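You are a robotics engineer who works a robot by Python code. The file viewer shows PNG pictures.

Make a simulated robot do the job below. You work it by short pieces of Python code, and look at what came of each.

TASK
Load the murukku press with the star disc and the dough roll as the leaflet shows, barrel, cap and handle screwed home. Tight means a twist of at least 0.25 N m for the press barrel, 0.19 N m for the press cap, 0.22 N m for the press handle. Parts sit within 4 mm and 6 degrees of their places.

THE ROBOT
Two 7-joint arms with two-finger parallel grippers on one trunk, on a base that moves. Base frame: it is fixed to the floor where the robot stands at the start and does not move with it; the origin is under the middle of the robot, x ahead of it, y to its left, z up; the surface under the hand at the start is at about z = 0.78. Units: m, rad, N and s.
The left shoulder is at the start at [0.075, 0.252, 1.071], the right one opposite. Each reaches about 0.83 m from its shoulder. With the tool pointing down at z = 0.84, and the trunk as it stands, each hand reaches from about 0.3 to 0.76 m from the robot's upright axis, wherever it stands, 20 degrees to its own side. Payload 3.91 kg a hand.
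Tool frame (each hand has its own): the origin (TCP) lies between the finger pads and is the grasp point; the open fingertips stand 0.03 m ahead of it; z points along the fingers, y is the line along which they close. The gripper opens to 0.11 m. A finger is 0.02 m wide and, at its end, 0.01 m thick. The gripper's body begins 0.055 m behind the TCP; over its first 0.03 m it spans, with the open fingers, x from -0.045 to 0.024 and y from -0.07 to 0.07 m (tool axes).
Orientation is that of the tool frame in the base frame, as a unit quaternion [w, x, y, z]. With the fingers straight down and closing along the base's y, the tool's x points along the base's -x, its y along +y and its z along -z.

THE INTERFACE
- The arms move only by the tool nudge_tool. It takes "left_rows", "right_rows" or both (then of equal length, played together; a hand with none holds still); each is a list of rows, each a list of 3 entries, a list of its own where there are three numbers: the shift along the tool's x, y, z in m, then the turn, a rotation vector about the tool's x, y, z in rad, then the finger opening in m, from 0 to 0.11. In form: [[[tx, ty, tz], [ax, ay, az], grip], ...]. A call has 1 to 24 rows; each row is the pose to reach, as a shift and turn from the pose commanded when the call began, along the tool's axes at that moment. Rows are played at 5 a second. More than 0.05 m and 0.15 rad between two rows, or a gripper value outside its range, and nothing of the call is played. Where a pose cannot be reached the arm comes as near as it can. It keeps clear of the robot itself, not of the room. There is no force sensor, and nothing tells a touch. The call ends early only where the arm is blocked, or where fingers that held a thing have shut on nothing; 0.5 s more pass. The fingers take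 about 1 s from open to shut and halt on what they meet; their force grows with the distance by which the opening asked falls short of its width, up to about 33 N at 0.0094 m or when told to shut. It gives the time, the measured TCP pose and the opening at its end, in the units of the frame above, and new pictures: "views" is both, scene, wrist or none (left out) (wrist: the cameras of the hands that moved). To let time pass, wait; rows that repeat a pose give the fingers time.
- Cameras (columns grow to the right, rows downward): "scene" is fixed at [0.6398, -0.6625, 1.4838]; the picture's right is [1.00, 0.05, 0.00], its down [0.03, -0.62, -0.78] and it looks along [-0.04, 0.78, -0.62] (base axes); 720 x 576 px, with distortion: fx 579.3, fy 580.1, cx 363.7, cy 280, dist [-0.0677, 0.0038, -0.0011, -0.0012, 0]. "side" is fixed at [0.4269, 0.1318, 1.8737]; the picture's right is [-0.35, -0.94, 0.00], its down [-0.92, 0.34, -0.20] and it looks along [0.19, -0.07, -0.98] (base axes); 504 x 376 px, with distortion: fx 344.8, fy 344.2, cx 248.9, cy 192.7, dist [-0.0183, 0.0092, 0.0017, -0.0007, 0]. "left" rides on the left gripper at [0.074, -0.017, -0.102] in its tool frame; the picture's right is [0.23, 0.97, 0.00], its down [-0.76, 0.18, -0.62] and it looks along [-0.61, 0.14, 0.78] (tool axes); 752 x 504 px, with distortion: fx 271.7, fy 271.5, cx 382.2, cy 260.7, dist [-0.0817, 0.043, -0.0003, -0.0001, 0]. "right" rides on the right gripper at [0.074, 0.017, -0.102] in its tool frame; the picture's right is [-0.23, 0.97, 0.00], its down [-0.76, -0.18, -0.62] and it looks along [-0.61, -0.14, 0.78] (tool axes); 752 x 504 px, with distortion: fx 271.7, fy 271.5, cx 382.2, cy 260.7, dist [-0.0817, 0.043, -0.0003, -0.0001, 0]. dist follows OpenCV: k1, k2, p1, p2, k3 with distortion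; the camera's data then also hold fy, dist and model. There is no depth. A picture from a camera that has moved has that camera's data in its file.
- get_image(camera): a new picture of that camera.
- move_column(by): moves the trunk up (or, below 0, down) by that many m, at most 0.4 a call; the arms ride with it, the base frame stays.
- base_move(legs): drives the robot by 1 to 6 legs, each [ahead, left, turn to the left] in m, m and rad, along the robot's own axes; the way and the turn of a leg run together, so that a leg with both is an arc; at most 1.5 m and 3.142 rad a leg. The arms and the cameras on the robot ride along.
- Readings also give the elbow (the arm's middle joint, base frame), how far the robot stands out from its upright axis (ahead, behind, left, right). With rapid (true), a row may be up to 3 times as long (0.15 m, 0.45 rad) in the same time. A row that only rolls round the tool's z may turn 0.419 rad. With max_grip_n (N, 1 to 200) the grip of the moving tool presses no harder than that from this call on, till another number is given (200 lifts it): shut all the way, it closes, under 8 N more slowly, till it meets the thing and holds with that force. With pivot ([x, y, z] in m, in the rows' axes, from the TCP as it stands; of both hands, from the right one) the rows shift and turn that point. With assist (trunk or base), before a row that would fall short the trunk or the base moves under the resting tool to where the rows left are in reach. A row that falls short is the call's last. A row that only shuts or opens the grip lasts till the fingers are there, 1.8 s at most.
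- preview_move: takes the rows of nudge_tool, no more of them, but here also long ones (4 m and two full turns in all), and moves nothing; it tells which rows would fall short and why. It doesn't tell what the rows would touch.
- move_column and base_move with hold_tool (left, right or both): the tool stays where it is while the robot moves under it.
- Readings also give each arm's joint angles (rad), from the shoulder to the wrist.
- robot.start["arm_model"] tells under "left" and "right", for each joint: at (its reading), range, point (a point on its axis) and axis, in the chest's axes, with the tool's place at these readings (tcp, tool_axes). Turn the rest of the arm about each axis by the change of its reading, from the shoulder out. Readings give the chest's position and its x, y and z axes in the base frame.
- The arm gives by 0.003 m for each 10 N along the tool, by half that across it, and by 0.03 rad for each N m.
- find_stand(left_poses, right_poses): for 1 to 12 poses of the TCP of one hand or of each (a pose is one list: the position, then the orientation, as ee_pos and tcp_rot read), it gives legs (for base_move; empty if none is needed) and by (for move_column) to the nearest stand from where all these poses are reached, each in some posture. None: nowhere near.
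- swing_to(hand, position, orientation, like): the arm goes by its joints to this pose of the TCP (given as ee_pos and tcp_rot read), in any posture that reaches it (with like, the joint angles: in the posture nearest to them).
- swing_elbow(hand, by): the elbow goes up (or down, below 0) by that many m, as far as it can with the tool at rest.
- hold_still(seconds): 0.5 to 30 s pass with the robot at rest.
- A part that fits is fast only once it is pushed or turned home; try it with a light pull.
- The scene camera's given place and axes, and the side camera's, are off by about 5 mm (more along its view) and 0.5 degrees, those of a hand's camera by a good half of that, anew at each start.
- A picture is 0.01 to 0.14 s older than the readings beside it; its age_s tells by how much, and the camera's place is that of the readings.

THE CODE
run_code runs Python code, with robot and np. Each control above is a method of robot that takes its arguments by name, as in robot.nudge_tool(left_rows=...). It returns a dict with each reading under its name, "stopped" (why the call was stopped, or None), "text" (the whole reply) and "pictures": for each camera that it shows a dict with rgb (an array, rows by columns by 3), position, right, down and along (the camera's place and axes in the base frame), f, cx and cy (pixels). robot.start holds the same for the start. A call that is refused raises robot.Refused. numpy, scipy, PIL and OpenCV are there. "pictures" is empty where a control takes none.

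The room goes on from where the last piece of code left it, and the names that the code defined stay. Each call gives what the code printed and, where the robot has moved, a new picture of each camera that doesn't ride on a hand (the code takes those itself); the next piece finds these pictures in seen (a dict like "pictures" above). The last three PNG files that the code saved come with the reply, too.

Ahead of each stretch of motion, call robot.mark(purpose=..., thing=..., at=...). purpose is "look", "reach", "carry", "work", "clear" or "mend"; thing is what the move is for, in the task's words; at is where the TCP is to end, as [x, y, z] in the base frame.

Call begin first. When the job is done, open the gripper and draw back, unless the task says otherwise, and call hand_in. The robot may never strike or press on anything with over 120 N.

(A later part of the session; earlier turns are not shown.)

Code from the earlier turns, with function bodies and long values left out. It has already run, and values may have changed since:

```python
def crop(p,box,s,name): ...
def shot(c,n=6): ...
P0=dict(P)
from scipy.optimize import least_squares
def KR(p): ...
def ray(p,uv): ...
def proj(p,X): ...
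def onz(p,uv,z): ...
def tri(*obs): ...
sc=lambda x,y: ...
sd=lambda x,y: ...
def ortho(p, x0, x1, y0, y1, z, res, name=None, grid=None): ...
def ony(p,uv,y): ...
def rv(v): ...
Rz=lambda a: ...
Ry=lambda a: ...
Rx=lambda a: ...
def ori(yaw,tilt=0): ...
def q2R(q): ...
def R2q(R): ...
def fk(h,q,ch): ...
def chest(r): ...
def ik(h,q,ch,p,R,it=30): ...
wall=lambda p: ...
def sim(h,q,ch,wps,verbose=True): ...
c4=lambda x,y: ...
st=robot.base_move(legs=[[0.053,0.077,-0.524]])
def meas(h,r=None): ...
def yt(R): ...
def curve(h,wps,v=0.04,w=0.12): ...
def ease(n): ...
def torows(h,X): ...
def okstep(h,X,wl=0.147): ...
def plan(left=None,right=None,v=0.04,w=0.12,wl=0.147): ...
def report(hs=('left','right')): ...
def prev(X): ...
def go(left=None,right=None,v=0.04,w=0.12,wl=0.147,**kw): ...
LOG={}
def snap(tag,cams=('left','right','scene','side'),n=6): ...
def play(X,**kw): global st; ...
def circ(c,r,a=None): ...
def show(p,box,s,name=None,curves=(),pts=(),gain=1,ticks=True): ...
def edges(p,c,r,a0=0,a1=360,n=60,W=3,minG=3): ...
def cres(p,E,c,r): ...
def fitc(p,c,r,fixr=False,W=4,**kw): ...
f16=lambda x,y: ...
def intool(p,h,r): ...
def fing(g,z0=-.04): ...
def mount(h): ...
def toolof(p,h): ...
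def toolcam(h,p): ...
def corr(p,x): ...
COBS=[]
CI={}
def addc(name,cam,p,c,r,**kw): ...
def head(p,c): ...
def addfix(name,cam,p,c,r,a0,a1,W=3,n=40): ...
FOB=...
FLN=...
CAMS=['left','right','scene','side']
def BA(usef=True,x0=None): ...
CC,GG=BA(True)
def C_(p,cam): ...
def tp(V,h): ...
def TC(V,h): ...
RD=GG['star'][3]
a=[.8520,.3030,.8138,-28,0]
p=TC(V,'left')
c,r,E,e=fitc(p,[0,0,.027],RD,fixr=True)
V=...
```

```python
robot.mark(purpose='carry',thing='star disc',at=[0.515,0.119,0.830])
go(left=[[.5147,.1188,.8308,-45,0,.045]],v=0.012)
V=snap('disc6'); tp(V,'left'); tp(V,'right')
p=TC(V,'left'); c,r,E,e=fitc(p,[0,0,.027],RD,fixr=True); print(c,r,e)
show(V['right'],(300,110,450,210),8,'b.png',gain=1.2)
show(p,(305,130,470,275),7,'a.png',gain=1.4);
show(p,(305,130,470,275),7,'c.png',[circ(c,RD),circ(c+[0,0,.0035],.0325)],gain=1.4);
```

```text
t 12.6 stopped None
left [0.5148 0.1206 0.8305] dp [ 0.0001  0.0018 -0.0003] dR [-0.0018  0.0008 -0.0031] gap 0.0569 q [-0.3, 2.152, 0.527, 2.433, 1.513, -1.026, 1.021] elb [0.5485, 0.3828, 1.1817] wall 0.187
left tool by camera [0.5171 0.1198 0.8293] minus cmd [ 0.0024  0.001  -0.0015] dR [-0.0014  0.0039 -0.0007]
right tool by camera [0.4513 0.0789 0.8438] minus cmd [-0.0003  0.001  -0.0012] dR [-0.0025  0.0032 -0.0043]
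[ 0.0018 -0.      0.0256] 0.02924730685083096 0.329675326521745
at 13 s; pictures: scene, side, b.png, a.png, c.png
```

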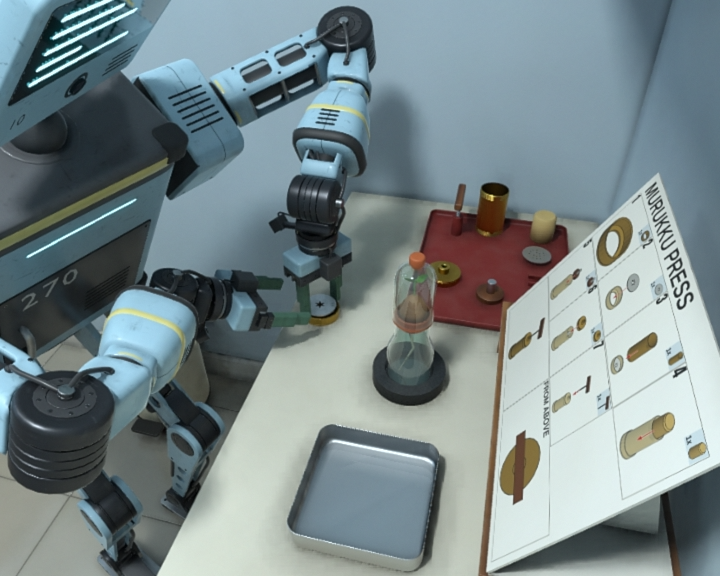

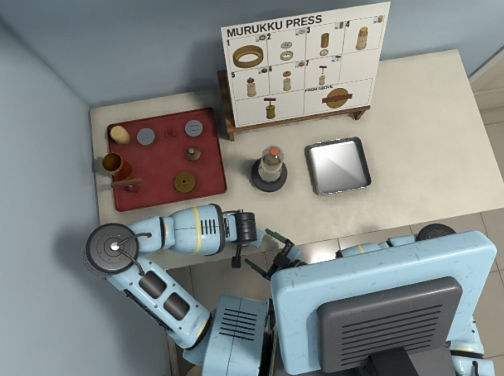

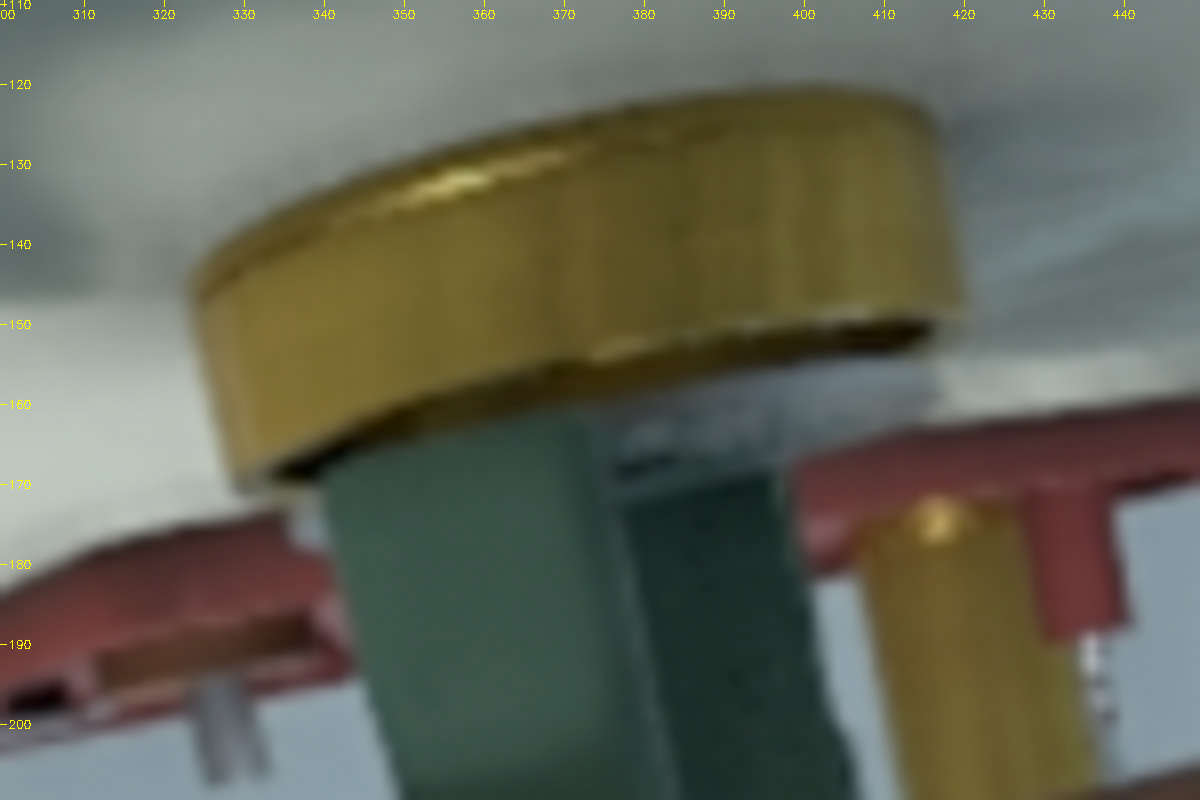

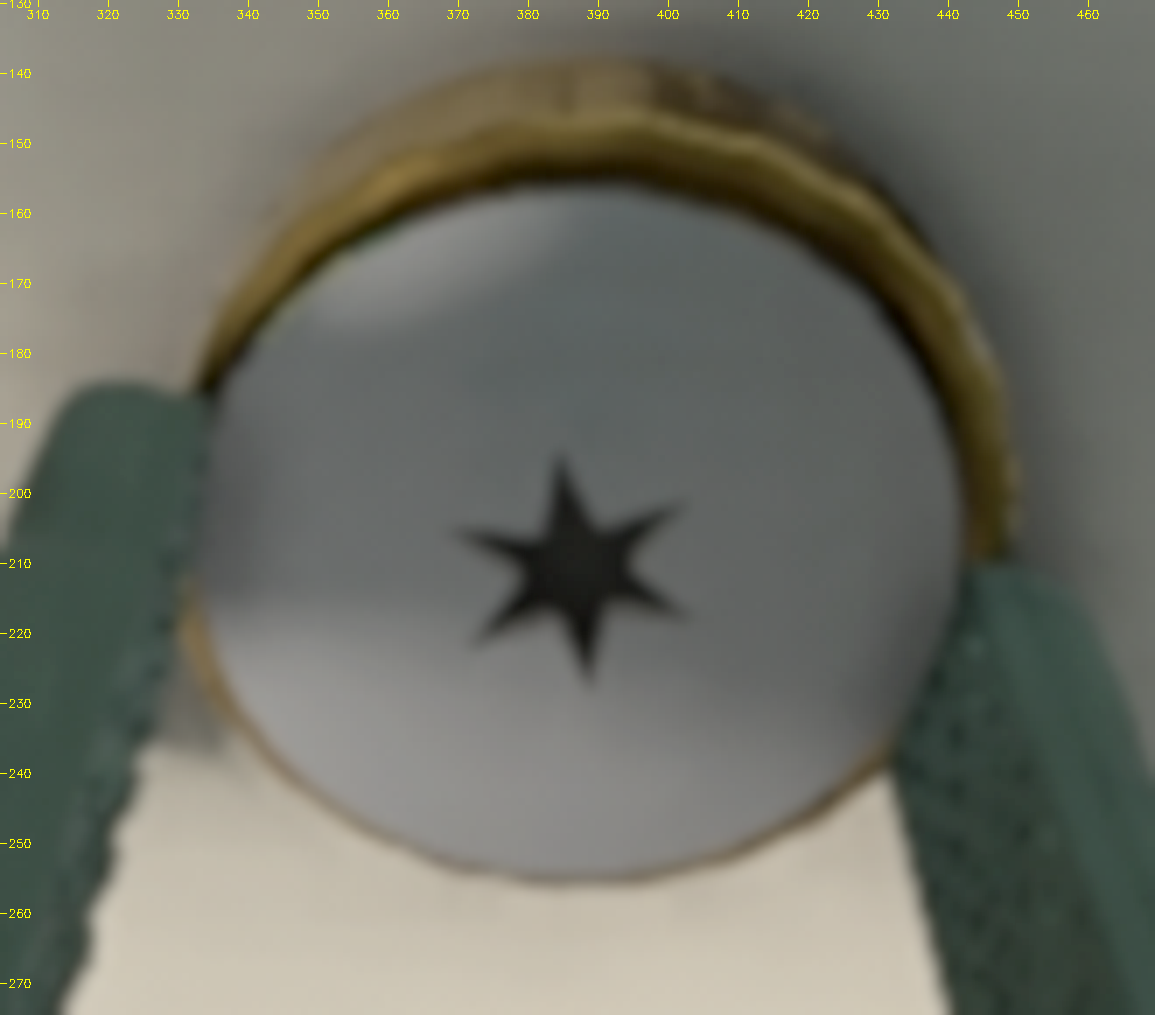

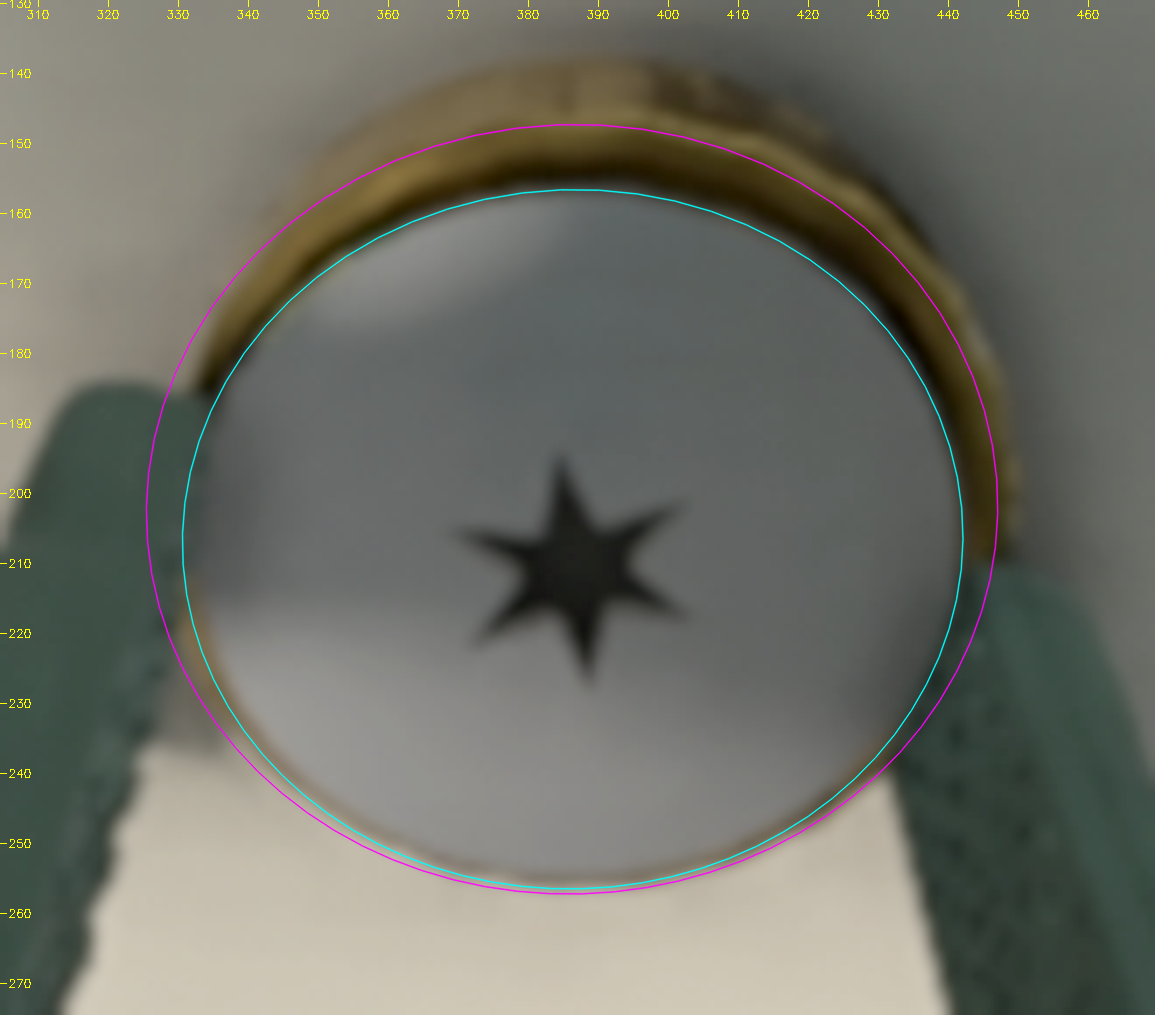

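```python
E=np.array([(330,216),(337,234),(351.5,247.5),(370,254.7),(388,256.3),(405,254.5),(421,248),(431,240.5),(450.3,200),(447,180),(430,156),(410,147.7),(390,145.5),(368,149.5),(346,162),(334,180)],float)
def fitpts(p,E,c,r,free='xyr'):
    x0=dict(x=c[0],y=c[1],z=c[2],r=r)
    def g(v):
        d=dict(x0,**dict(zip(free,v))); return [d['x'],d['y'],d['z']],d['r']
    o=least_squares(lambda v:cres(p,np.array(E,float),*g(v)),[x0[k] for k in free],x_scale=.001,loss='soft_l1',f_scale=.5); c,r=g(o.x); return np.array(c),r,np.round(o.fun,1)
print(fitpts(p,E,[0,0,.032],.0328)); print(fitpts(p,E,[0,0,.032],.0328,'xyz'))
print(onz(p,(386.7,211.3),.028))
```

```text
(array([0.0014, 0.0018, 0.032 ]), np.float64(0.03348810823850277), array([-0.1,  1.8,  1.7,  0.6, -0.4, -0.1, -0.2, -0.6, -0.5,  0.4,  2.1,  0.5, -0.3, -0.5,  0. , -1.2]))
(array([0.0028, 0.0014, 0.0292]), 0.0328, array([-0.1,  1.8,  1.7,  0.6, -0.4, -0.1, -0.2, -0.6, -0.5,  0.4,  2.1,  0.5, -0.3, -0.5,  0. , -1.2]))
[0.0013 0.0003 0.028 ]
at 13 s; pictures: none, as the robot has not moved
```

```python
go(left=[[.5160,.1196,.8286,-45,0,.045]],v=0.012)
V=snap('disc7'); tp(V,'left')
p=TC(V,'left')
show(V['right'],(300,110,450,210),8,'b.png',gain=1.2)
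show(p,(305,130,470,275),7,'a.png',[circ([.0011,.0003,.028],RD),circ([.0011,.0003,.030],.0333)],gain=1.4);
```

```text
t 13.0 stopped None
left [0.5175 0.1212 0.8279] dp [ 0.0015  0.0016 -0.0007] dR [-0.0011  0.0026 -0.0005] gap 0.0569 q [-0.304, 2.147, 0.522, 2.428, 1.51, -1.023, 1.014] elb [0.5459, 0.3831, 1.1801] wall 0.187
left tool by camera [0.5187 0.1213 0.8275] minus cmd [ 0.0027  0.0017 -0.0011] dR [ 0.0006  0.0004 -0.0009]
at 13 s; pictures: scene, side, b.png, a.png
```

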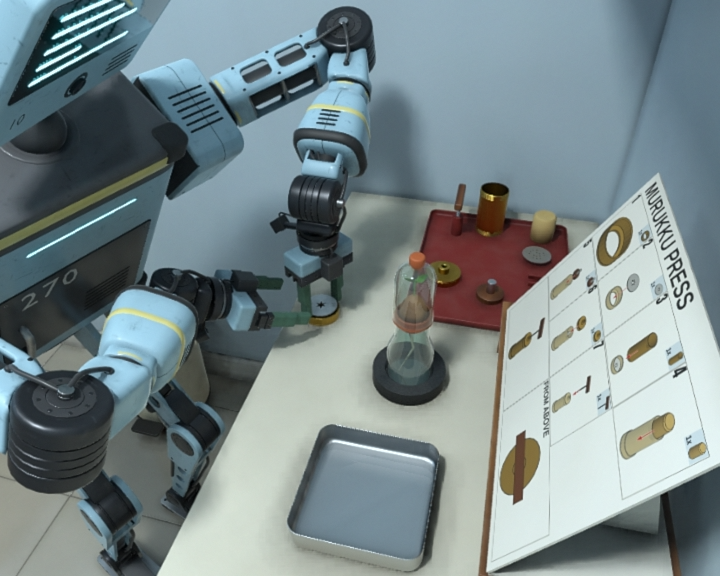

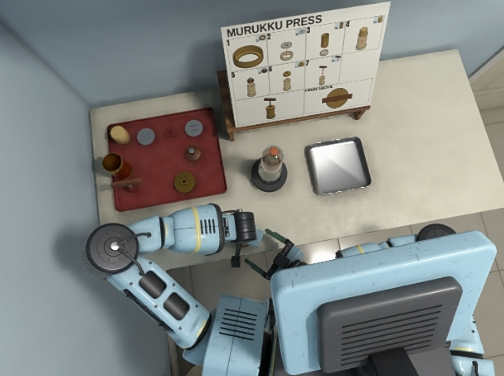

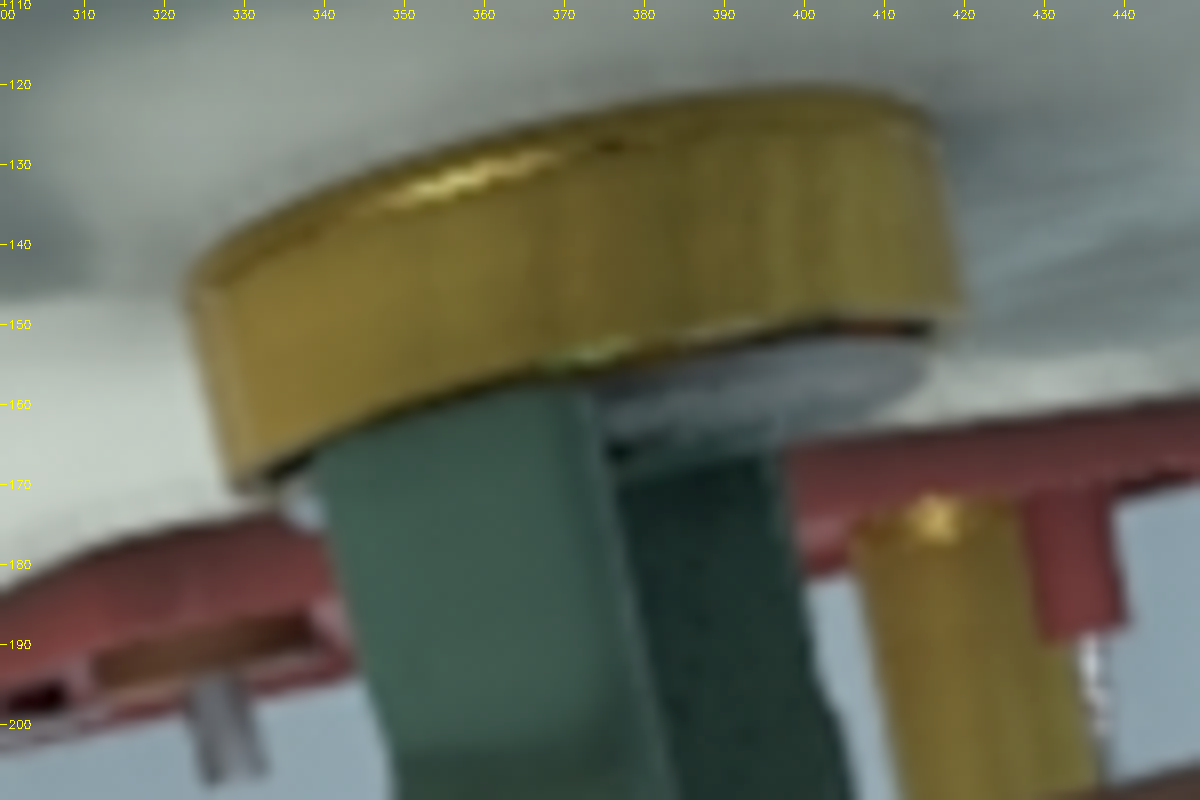

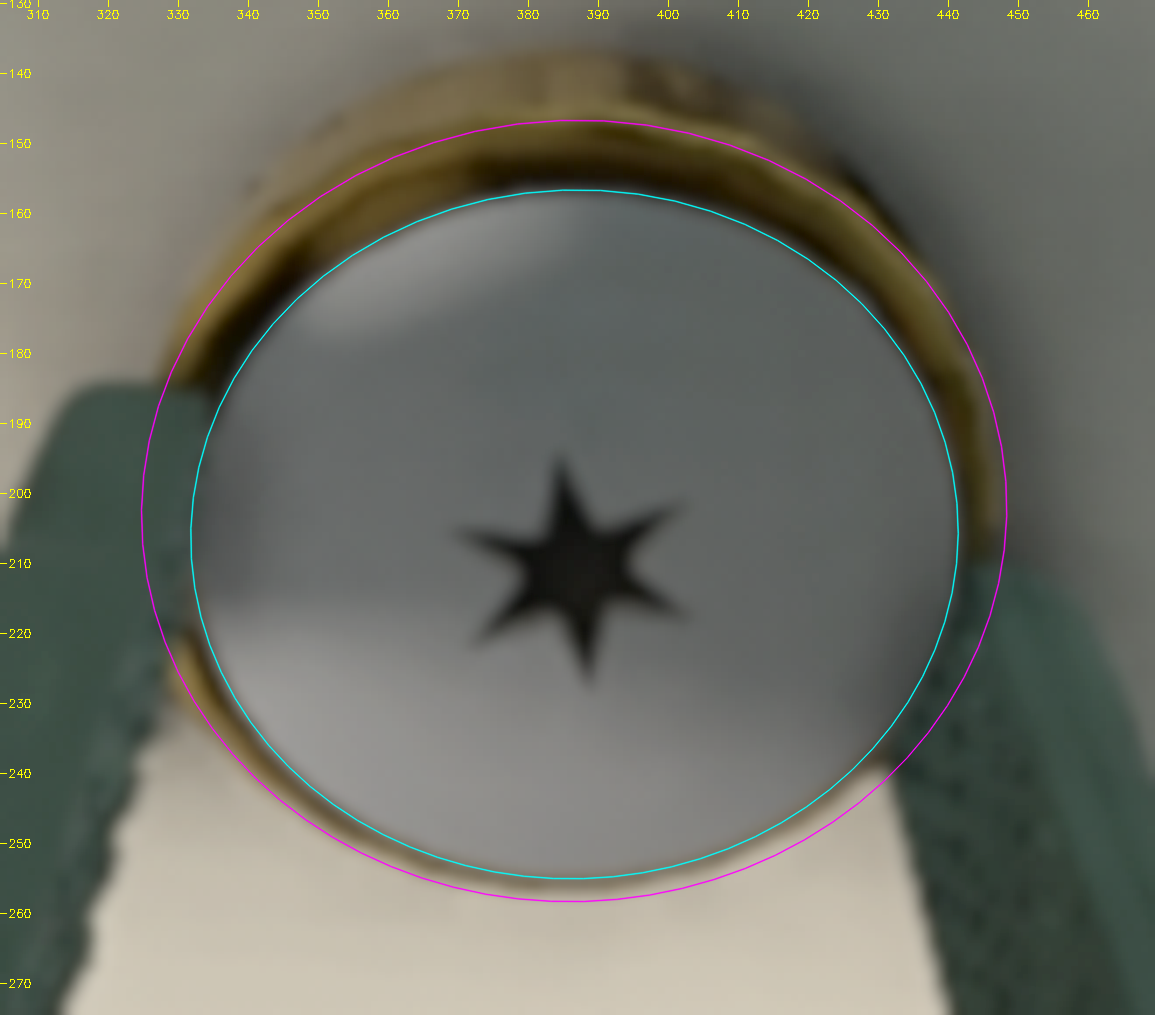

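```python
robot.mark(purpose='clear',thing='star disc',at=[0.516,0.119,0.828])
a=[.5157,.1193,.8281,-45,0]
play({'left':np.array([a+[.045],a+[.068]])})
V=snap('disc8'); tp(V,'left')
p=TC(V,'left')
show(V['right'],(300,110,450,210),8,'b.png',gain=1.2)
show(p,(305,130,470,275),7,'a.png',gain=1.4);
```

```text
t 13.7 stopped None
left [0.5161 0.1197 0.8275] dp [ 0.0004  0.0004 -0.0006] dR [-0.0018  0.0008 -0.0031] gap 0.0674 q [-0.307, 2.15, 0.522, 2.431, 1.504, -1.021, 1.021] elb [0.5454, 0.3816, 1.1796] wall 0.189
left tool by camera [0.5173 0.1197 0.8273] minus cmd [ 0.0016  0.0004 -0.0008] dR [-0.0005  0.0006  0.0002]
at 14 s; pictures: scene, side, b.png, a.png
```

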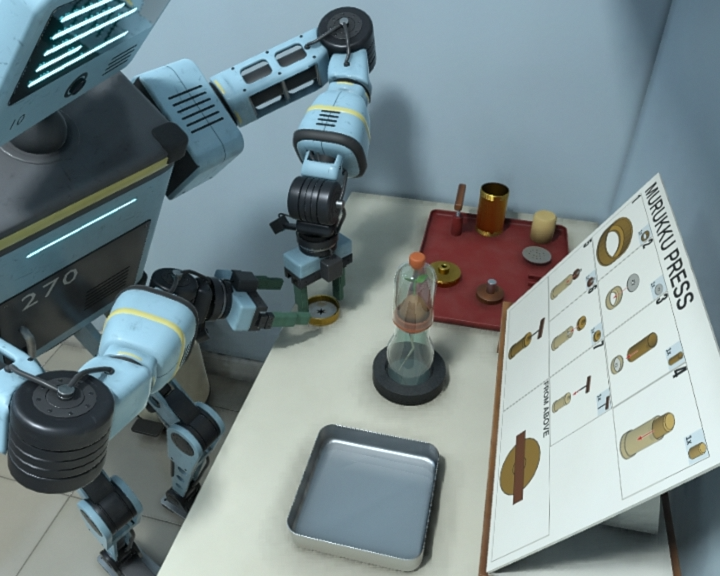

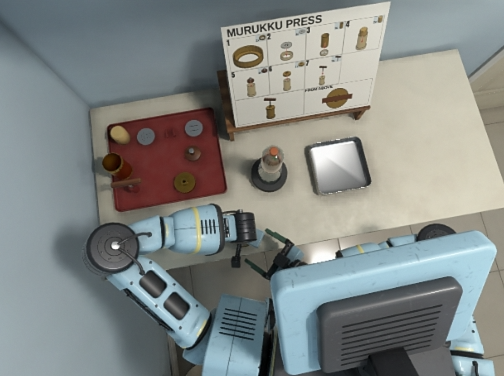

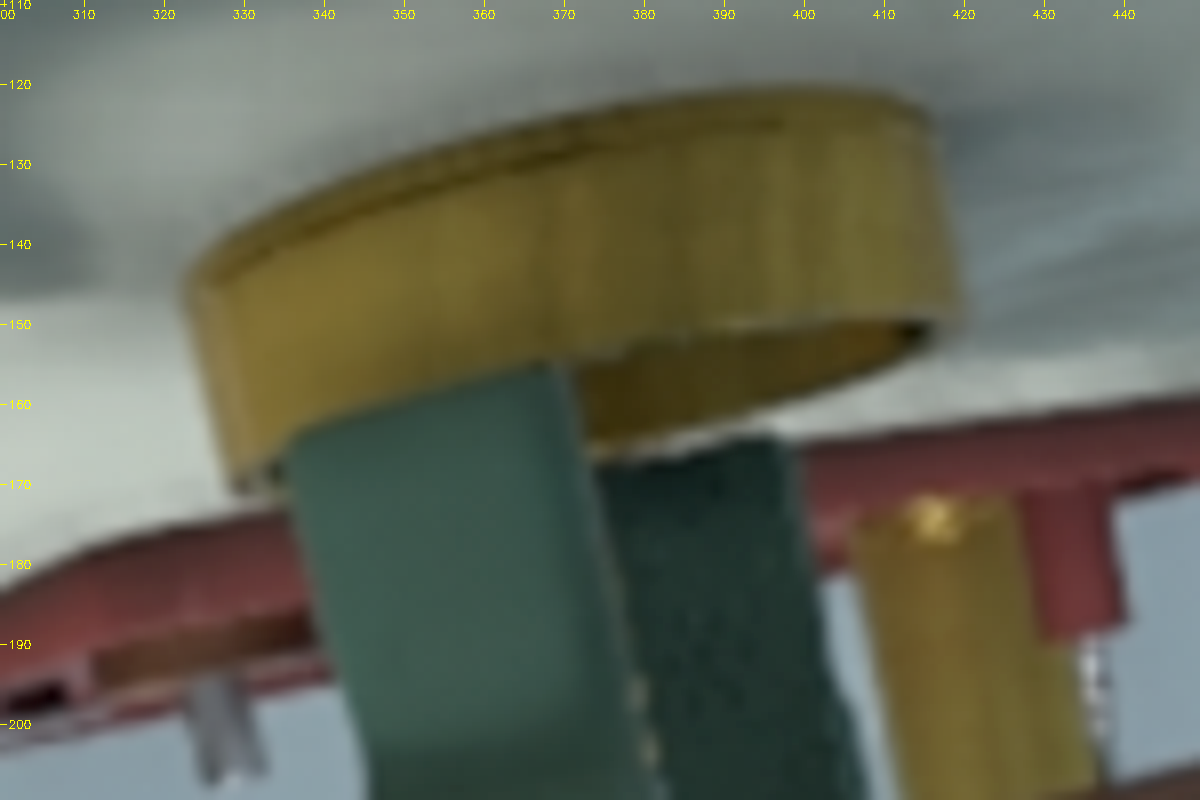

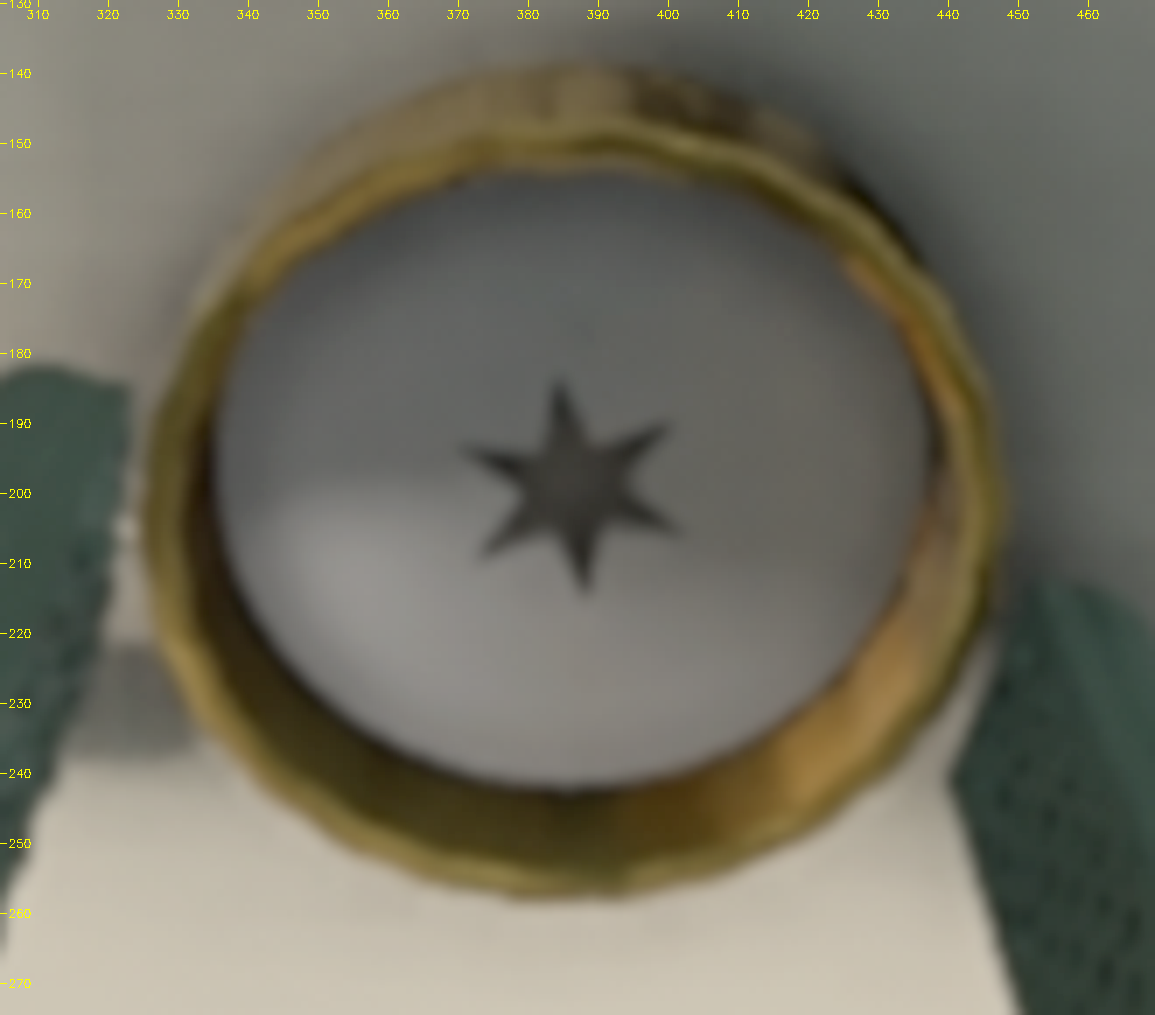

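```python
c,r,E,e=fitc(p,[.001,0,.0296],.033,W=2,a0=95,a1=265); print('ring top',c,r,e)
c2,r2,E2,e=fitc(p,[.001,0,.043],RD,fixr=True,W=2,a0=100,a1=300); print('disc',c2,r2,e)
print(fitpts(p,[(331,200),(336,222),(352,242),(385,252.5),(415,247),(434,230),(442,205),(437,180),(420,161),(388,153),(360,159),(340,177)],c,.0303))
print(fitpts(p,[(324.8,200),(329,222),(346,245.5),(385,258.5),(417,251),(439,230),(448.7,205),(443,177),(420,154),(388,146),(360,152.5),(335,174)],c,.033))
tpp,tR=toolof(V['left'],'left'); print(tpp+tR@c)
X=plan(left=[[.525,.123,.86,-43,0,.07],[.73,.25,.95,-5,0,.08],[.838,.395,.952,18,0,.08],[.8515,.4130,.925,20,0,.08]]); prev(X)
sim('left',st['left_joint angles'],chest(st),[(str(i),x[:3],ori(*x[3:5])) for i,x in enumerate(X['left'])][1::2]);
```

```text
ring top [0.0012 0.0001 0.0296] 0.033222224055027005 0.18989526399390838
disc [0.0002 0.0003 0.0434] 0.02924730685083096 0.09036111821328766
(array([0.0021, 0.0005, 0.0296]), np.float64(0.029818279056832018), array([ 0.7, -0.3,  0. , -0.5,  0.8,  0.3, -0.8, -0.1,  0.7, -0.5,  0.2, -0.2]))
(array([0.0015, 0.0005, 0.0296]), np.float64(0.03328410254832437), array([ 0.3, -0.2,  0.7,  0.2, -0. , -1.4, -0.2,  0.3,  0.4,  0.2, -0.4, -0.9]))
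[0.5165 0.1206 0.7977]
14 rows: every row is in reach
1        [-0.17  2.09  0.53  2.4   1.66 -1.12  0.95] elb [0.53 0.41 1.19] wall 0.168 err 0.000
3        [-0.01  1.97  0.5   2.24  1.78 -1.29  0.85] elb [0.51 0.44 1.18] wall 0.136 err 0.000
5        [ 0.06  1.91  0.47  1.97  1.83 -1.41  0.79] elb [0.5  0.46 1.17] wall 0.122 err 0.000
7        [ 0.03  1.92  0.46  1.69  1.86 -1.45  0.73] elb [0.5  0.45 1.17] wall 0.121 err 0.000
9        [-0.04  1.93  0.45  1.39  1.9  -1.46  0.66] elb [0.51 0.45 1.17] wall 0.124 err 0.000
11       [-0.21  2.    0.47  1.02  2.01 -1.46  0.52] elb [0.53 0.43 1.16] wall 0.133 err 0.000
13       [-0.4   2.04  0.51  0.81  2.11 -1.42  0.41] elb [0.54 0.41 1.15] wall 0.155 err 0.000
at 14 s; pictures: scene, side
```

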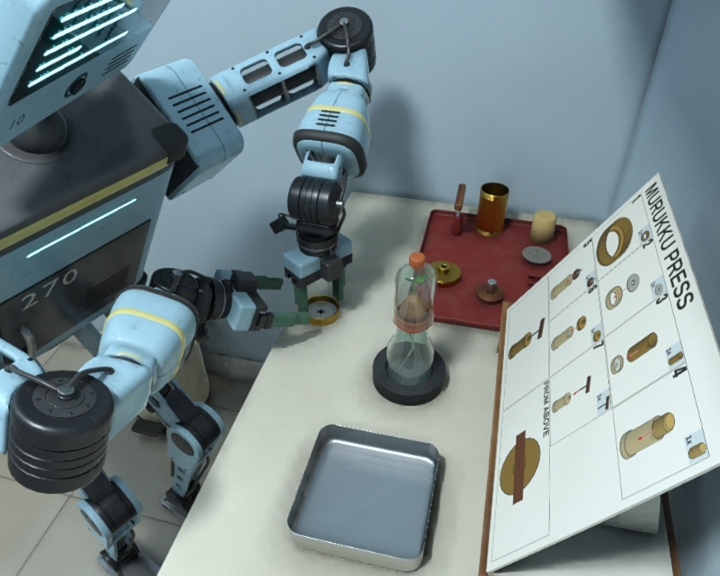

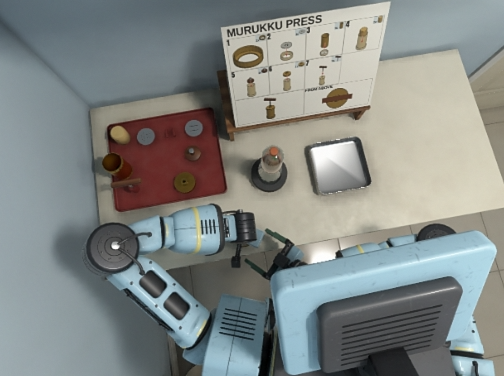

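```python
robot.mark(purpose='reach',thing='press barrel',at=[0.8515,0.413,0.884])
play(X)
V=snap('bar1'); tp(V,'left')
p=C_(V['left'],'left'); c,r,E,e=fitc(p,GG['btop'][:3],GG['btop'][3],fixr=True,W=5); print(c,r,e)
print(fitc(TC(V,'left'),[0,0,.04],GG['btop'][3],fixr=True,W=5)[0])
show(p,(0,0,752,504),1.6,'a.png');show(p,(280,80,490,280),5,'b.png',pts=E,gain=1.3);
```

```text
t 17.0 stopped None
left [0.8534 0.4102 0.9232] dp [ 0.0019 -0.0028 -0.0018] dR [-0.001   0.0059 -0.0013] gap 0.0785 q [-0.421, 2.047, 0.522, 0.784, 2.117, -1.428, 0.403] elb [0.5446, 0.4029, 1.1451] wall 0.168
left tool by camera [0.8534 0.4126 0.9231] minus cmd [ 0.0019 -0.0004 -0.0019] dR [-0.0012  0.0061 -0.0018]
[0.8494 0.4138 0.8856] 0.028088348681809414 0.23919466987206128
[0.0032 0.0025 0.0373]
at 17 s; pictures: scene, side, a.png, b.png
```

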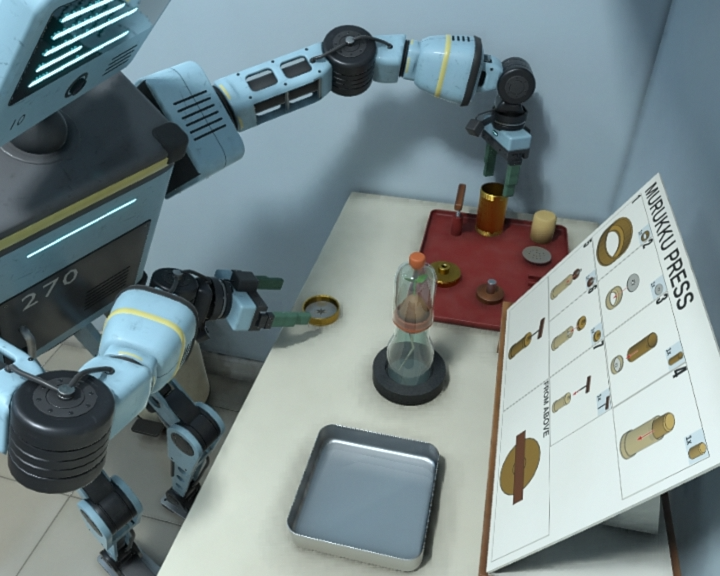

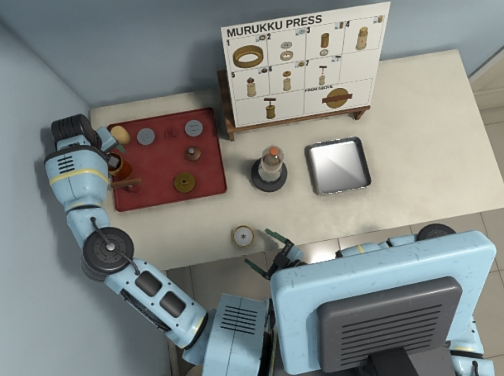

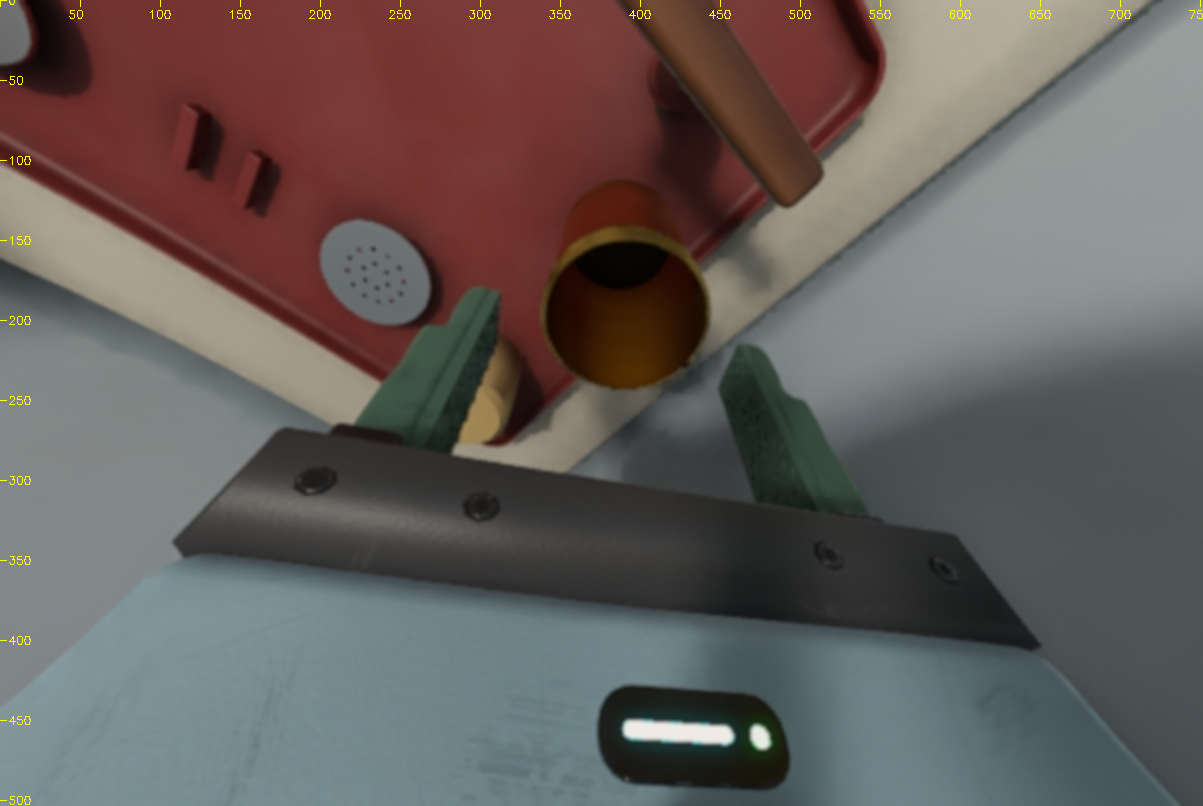

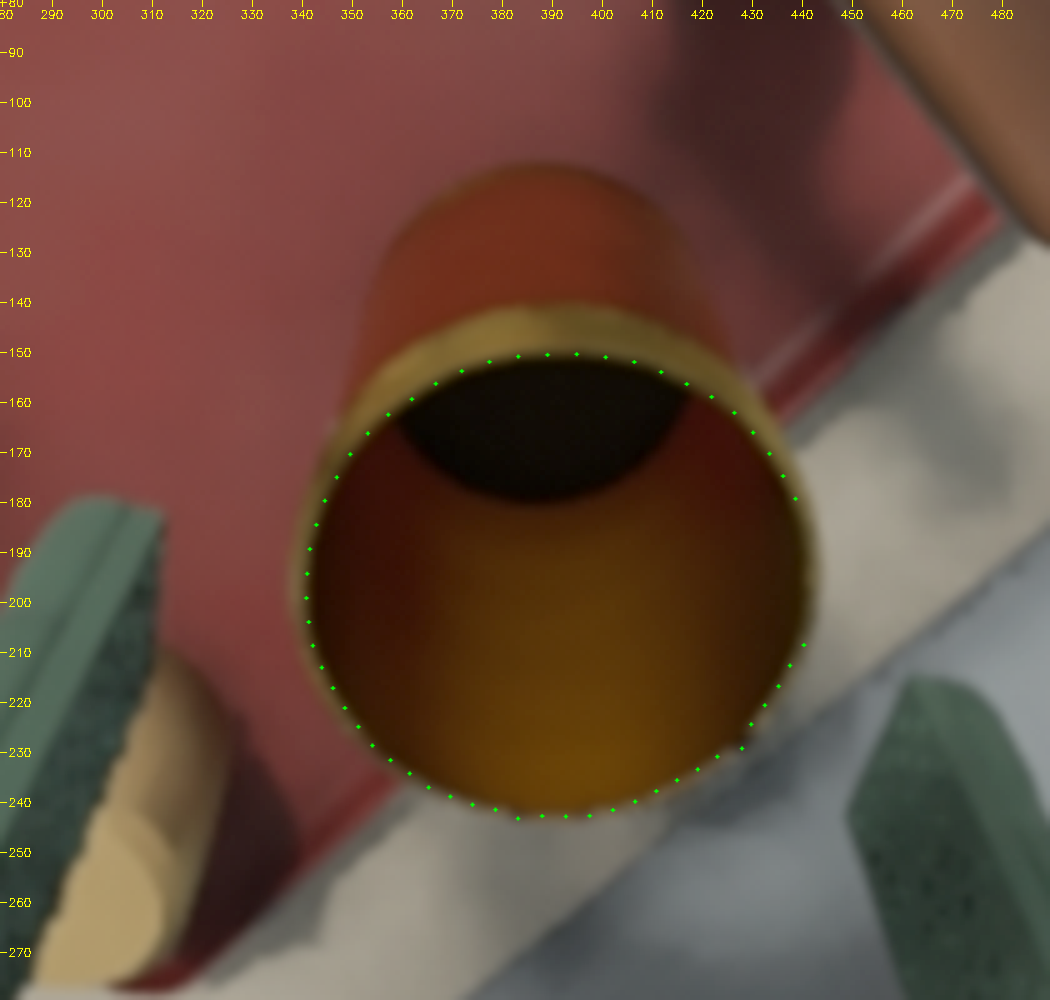

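```python
def addw(name,cam,praw,c,r,**kw):
    p=C_(praw,cam); c,r,E,e=fitc(p,c,r,**kw); E=E[abs(cres(p,E,c,r))<.7]
    COBS.append((name,cam,praw,E)); CI.setdefault(name,np.r_[c,r]); print(name,cam,c,round(r,4),len(E),round(e,2)); return E
addw('star','left',LOG['disc1']['left'],GG['star'][:3],RD);addw('star','left',LOG['disc2']['left'],GG['star'][:3],RD)
addw('sev','left',LOG['bar1']['left'],GG['sev'][:3],RD)
addw('btop','left',LOG['bar1']['left'],[.8494,.4138,.8856],.028,a0=90,a1=330)
addw('rtop','left',LOG['disc8']['left'],[.5165,.1206,.7977],.0332,W=2,a0=-125,a1=55)
def BA(verbose=True):
    names=list(dict.fromkeys(o[0] for o in COBS)); pics=list(dict.fromkeys(id(o[2]) for o in COBS if o[1] in('left','right')))
    def unpack(x):
        C={c:x[6*i:6*i+6] for i,c in enumerate(CAMS)}; G={n:x[27+4*i:31+4*i] for i,n in enumerate(names)}; k=27+4*len(names)
        N={n:x[k+6*i:k+6*i+6] for i,n in enumerate(pics)}; return C,x[24:27],G,N
    def f(x):
        C,(hw,tz,dg),G,N=unpack(x); r=[]
        for n,c,p,E in COBS:
            if len(E)<4: continue
            r.append(cres(corr(p,C[c]+N.get(id(p),0)),E[::2],G[n][:3],G[n][3])/.4*np.sqrt(10/len(E[::2])))
        for c in CAMS: r.append(C[c]/(np.array([.005,.005,.008,.009,.009,.009])*(.6 if c in('left','right') else 1)))
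        for n in N: r.append(N[n]/np.array([.0007]*3+[.0012]*3))
        r.append([(hw-.0095)/.001,(tz-.03)/.0015,dg/.002]); r.append((G['rtop'][:2]-G['rbot'][:2])/.0001)
        p8=LOG['disc8']['left']; r.append([(toolof(corr(p8,N[id(p8)]),'left')[0][2]-tz-G['rtop'][2])/.0004])
        for h in FOB:
            q=corr(toolcam(h,P0[h]),C[h])
            for g,s,sx,uv in FOB[h]: r.append((proj(q,[sx*hw,s*(g+dg)/2,tz])-uv)/.6)
            for g,s,sx,uv in FLN[h]:
                d=ray(q,uv); Xp=q['position']+d*(sx*hw-q['position'][0])/d[0]; r.append([(Xp[1]-s*(g+dg)/2)/.0004])
        return np.concatenate(r)
    x=np.r_[np.concatenate([CC[c] for c in CAMS]),.0095,.03,0,np.concatenate([GG.get(n,CI[n]) for n in names]),np.zeros(6*len(pics))]
    o=least_squares(f,x,x_scale=.001,loss='soft_l1',max_nfev=15); C,F,G,N=unpack(o.x)
    sg=unpack(np.sqrt(np.diag(np.linalg.inv(o.jac.T@o.jac))))
    print('cost',o.cost,'F',F)
    for c in C: print(c,C[c],sg[0][c])
    for n in G: print(n,G[n],sg[2][n])
    return C,G
CC0=CC; CC,GG=BA()
p=TC(V,'left'); print('barrel in tool',fitc(p,[.003,.002,.038],GG['btop'][3],fixr=True,W=4,a0=-130,a1=110)[0])
print('disc held',fitc(TC(LOG['disc4'],'left'),[.001,0,.028],GG['star'][3],fixr=True)[0])
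```

```text
star left [0.851  0.3042 0.7855] 0.0293 60 0.1
star left [0.8512 0.303  0.7855] 0.0293 60 0.11
sev left [0.935  0.3091 0.794 ] 0.0295 60 0.1
btop left [0.8493 0.4138 0.8856] 0.028 51 0.21
rtop left [0.5165 0.1205 0.7977] 0.0332 56 0.18
cost 57.681668863961384 F [0.0096 0.0292 0.0013]
left [-0.0009  0.0021  0.0043  0.0006  0.0001 -0.0024] [0.0003 0.0007 0.001  0.002  0.0018 0.0015]
right [-0.0016  0.0023  0.0007  0.0031  0.0008 -0.0066] [0.0006 0.0008 0.001  0.0034 0.0036 0.0023]
scene [-0.0017 -0.0004 -0.001  -0.0005  0.0029  0.0001] [0.0034 0.0031 0.0027 0.0029 0.003  0.0024]
side [-0.0002  0.0005  0.0033  0.0002  0.0013 -0.0005] [0.0043 0.0044 0.0031 0.0039 0.004  0.0022]
star [0.8497 0.3038 0.7854 0.0292] [0.0006 0.0005 0.0012 0.0001]
sev [0.9352 0.3093 0.7941 0.0294] [0.0008 0.0005 0.0014 0.0001]
rib [0.907  0.1511 0.7943 0.0296] [0.0017 0.0007 0.0022 0.0003]
ptop [0.8256 0.183  0.8188 0.0079] [0.0006 0.0005 0.0011 0.0001]
btop [0.8501 0.4134 0.8842 0.0281] [0.0008 0.0006 0.0013 0.0002]
rtop [0.5141 0.1204 0.7973 0.0326] [0.0007 0.0006 0.001  0.0002]
rbot [0.5141 0.1203 0.7804 0.033 ] [0.0007 0.0006 0.0009 0.0002]
barrel in tool [0.0039 0.0023 0.0384]
disc held [0.0019 0.0001 0.0284]
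at 17 s; pictures: none, as the robot has not moved
```

```python
robot.mark(purpose='reach',thing='press barrel',at=[0.849,0.414,0.882])
go(left=[[.8484,.4135,.905,20,.3,.076],[.8484,.4135,.883,20,.3,.072]],v=.03)
V=snap('bar2',('left',)); tp(V,'left')
p=TC(V,'left'); RB=GG['btop'][3]; c,r,E,e=fitc(p,[0,0,-.003],RB,fixr=True,W=6,a0=-120,a1=100); print(c,e)
show(p,(270,100,500,330),4.5,'b.png',[circ(c,RB),circ(c,.030)],gain=1.3);
```

```text
t 17.9 stopped None
left [0.8502 0.4132 0.8815] dp [ 0.0018 -0.0003 -0.0015] dR [ 0.0009  0.0013 -0.0013] gap 0.0745 q [-0.483, 2.014, 0.522, 0.841, 2.119, -1.326, 0.424] elb [0.5465, 0.4102, 1.1277] wall 0.160
left tool by camera [0.8497 0.4142 0.8805] minus cmd [ 0.0013  0.0007 -0.0025] dR [-0.0007  0.0021 -0.0003]
[ 0.0013 -0.     -0.0033] 0.2770114224085788
at 18 s; pictures: scene, side, b.png
```

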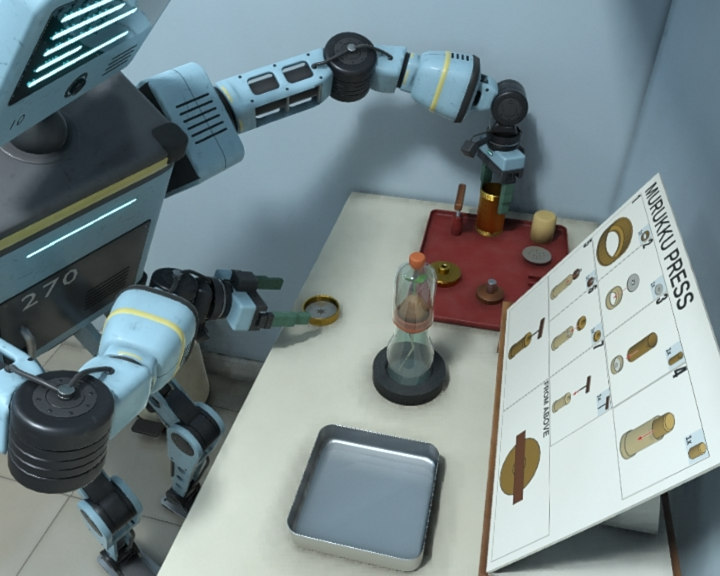

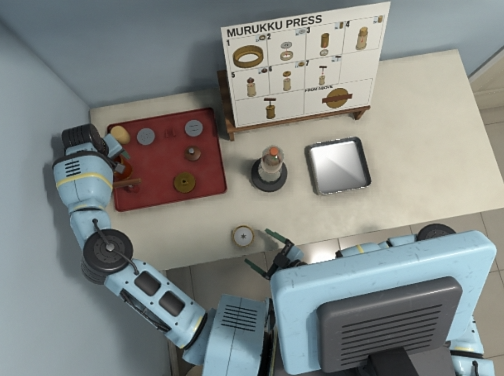

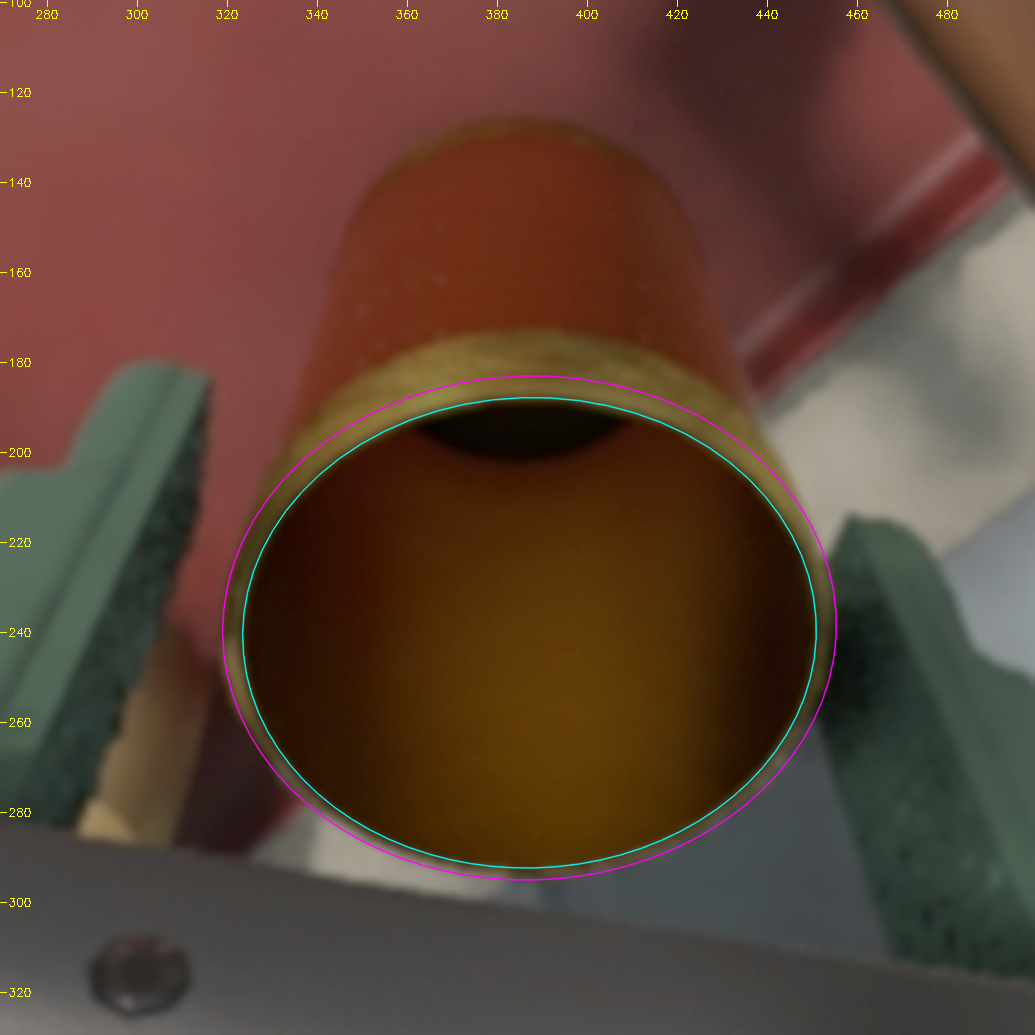

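```python
a=[.8472,.4131,.883,20,.3]
play({'left':np.array([a+[.069],a+[.045]])},max_grip_n=20)
V=snap('bar3',('left',)); tp(V,'left')
p=TC(V,'left'); c,r,E,e=fitc(p,[0,0,-.003],RB,fixr=True,W=2.5,a0=-120,a1=100); print(c,e); cb=c
show(p,(270,100,500,330),4.5,'b.png',[circ(c,RB),circ(c,.030),circ(c+[0,0,.1],.030),circ(c+[0,0,.1],RB)],gain=1.3);
X=plan(left=[[.8465,.412,.915,20,.3,.045],[.83,.33,.945,24,.2,.045],[.72,.235,.945,38,0,.045],[.55,.135,.935,60,0,.045],[.5145,.1200,.910,64,0,.045]]); prev(X)
sim('left',st['left_joint angles'],chest(st),[(str(i),x[:3],ori(*x[3:5])) for i,x in enumerate(X['left'])][1::2]); print(X['left'])
```

```text
t 19.4 stopped None
left [0.8488 0.4133 0.8801] dp [ 0.0016  0.0002 -0.0029] dR [ 0.0012 -0.0006 -0.0013] gap 0.0596 q [-0.468, 2.005, 0.517, 0.86, 2.108, -1.323, 0.435] elb [0.5466, 0.4124, 1.1307] wall 0.158
left tool by camera [0.8484 0.4132 0.8796] minus cmd [ 0.0012  0.0001 -0.0034] dR [-0.0006  0.0012 -0.0002]
[-0.0002  0.0001 -0.004 ] 0.2436436850173171
14 rows: every row is in reach
1        [-0.35  2.01  0.5   0.89  2.06 -1.41  0.48] elb [0.54 0.42 1.15] wall 0.156 err 0.000
3        [-0.22  2.06  0.48  1.16  2.03 -1.4   0.82] elb [0.53 0.41 1.17] wall 0.155 err 0.000
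5        [-0.03  2.    0.41  1.53  1.94 -1.38  1.24] elb [0.51 0.43 1.18] wall 0.142 err 0.000
7        [ 0.11  1.98  0.36  1.85  1.9  -1.36  1.67] elb [0.5  0.45 1.19] wall 0.131 err 0.000
9        [ 0.16  2.02  0.36  2.12  1.9  -1.3   2.1 ] elb [0.49 0.44 1.2 ] wall 0.131 err 0.000
11       [ 0.14  2.13  0.41  2.33  1.91 -1.19  2.51] elb [0.5  0.42 1.23] wall 0.141 err 0.000
13       [ 0.06  2.21  0.43  2.45  1.84 -1.06  2.77] elb [0.51 0.39 1.24] wall 0.170 err 0.000
[[ 0.847   0.4128  0.902  20.      0.3     0.045 ]
 [ 0.8452  0.4053  0.9241 20.234   0.2934  0.045 ]
 [ 0.838   0.3621  0.9406 22.1276  0.2434  0.045 ]
 [ 0.8263  0.3219  0.945  24.6844  0.1857  0.045 ]
 [ 0.8015  0.2926  0.945  28.1173  0.1157  0.045 ]
 [ 0.7664  0.2661  0.945  32.356   0.0446  0.045 ]
 [ 0.7295  0.2416  0.945  36.8071  0.0025  0.045 ]
 [ 0.6955  0.218   0.9448 41.1877  0.      0.045 ]
 [ 0.6598  0.1951  0.9439 45.902   0.      0.045 ]
 [ 0.6234  0.1734  0.9421 50.7295  0.      0.045 ]
 [ 0.5873  0.1536  0.9393 55.4079  0.      0.045 ]
 [ 0.5527  0.1363  0.9354 59.6751  0.      0.045 ]
 [ 0.527   0.1249  0.9212 62.6307  0.      0.045 ]
 [ 0.5145  0.12    0.91   64.      0.      0.045 ]]
at 19 s; pictures: scene, side, b.png
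```

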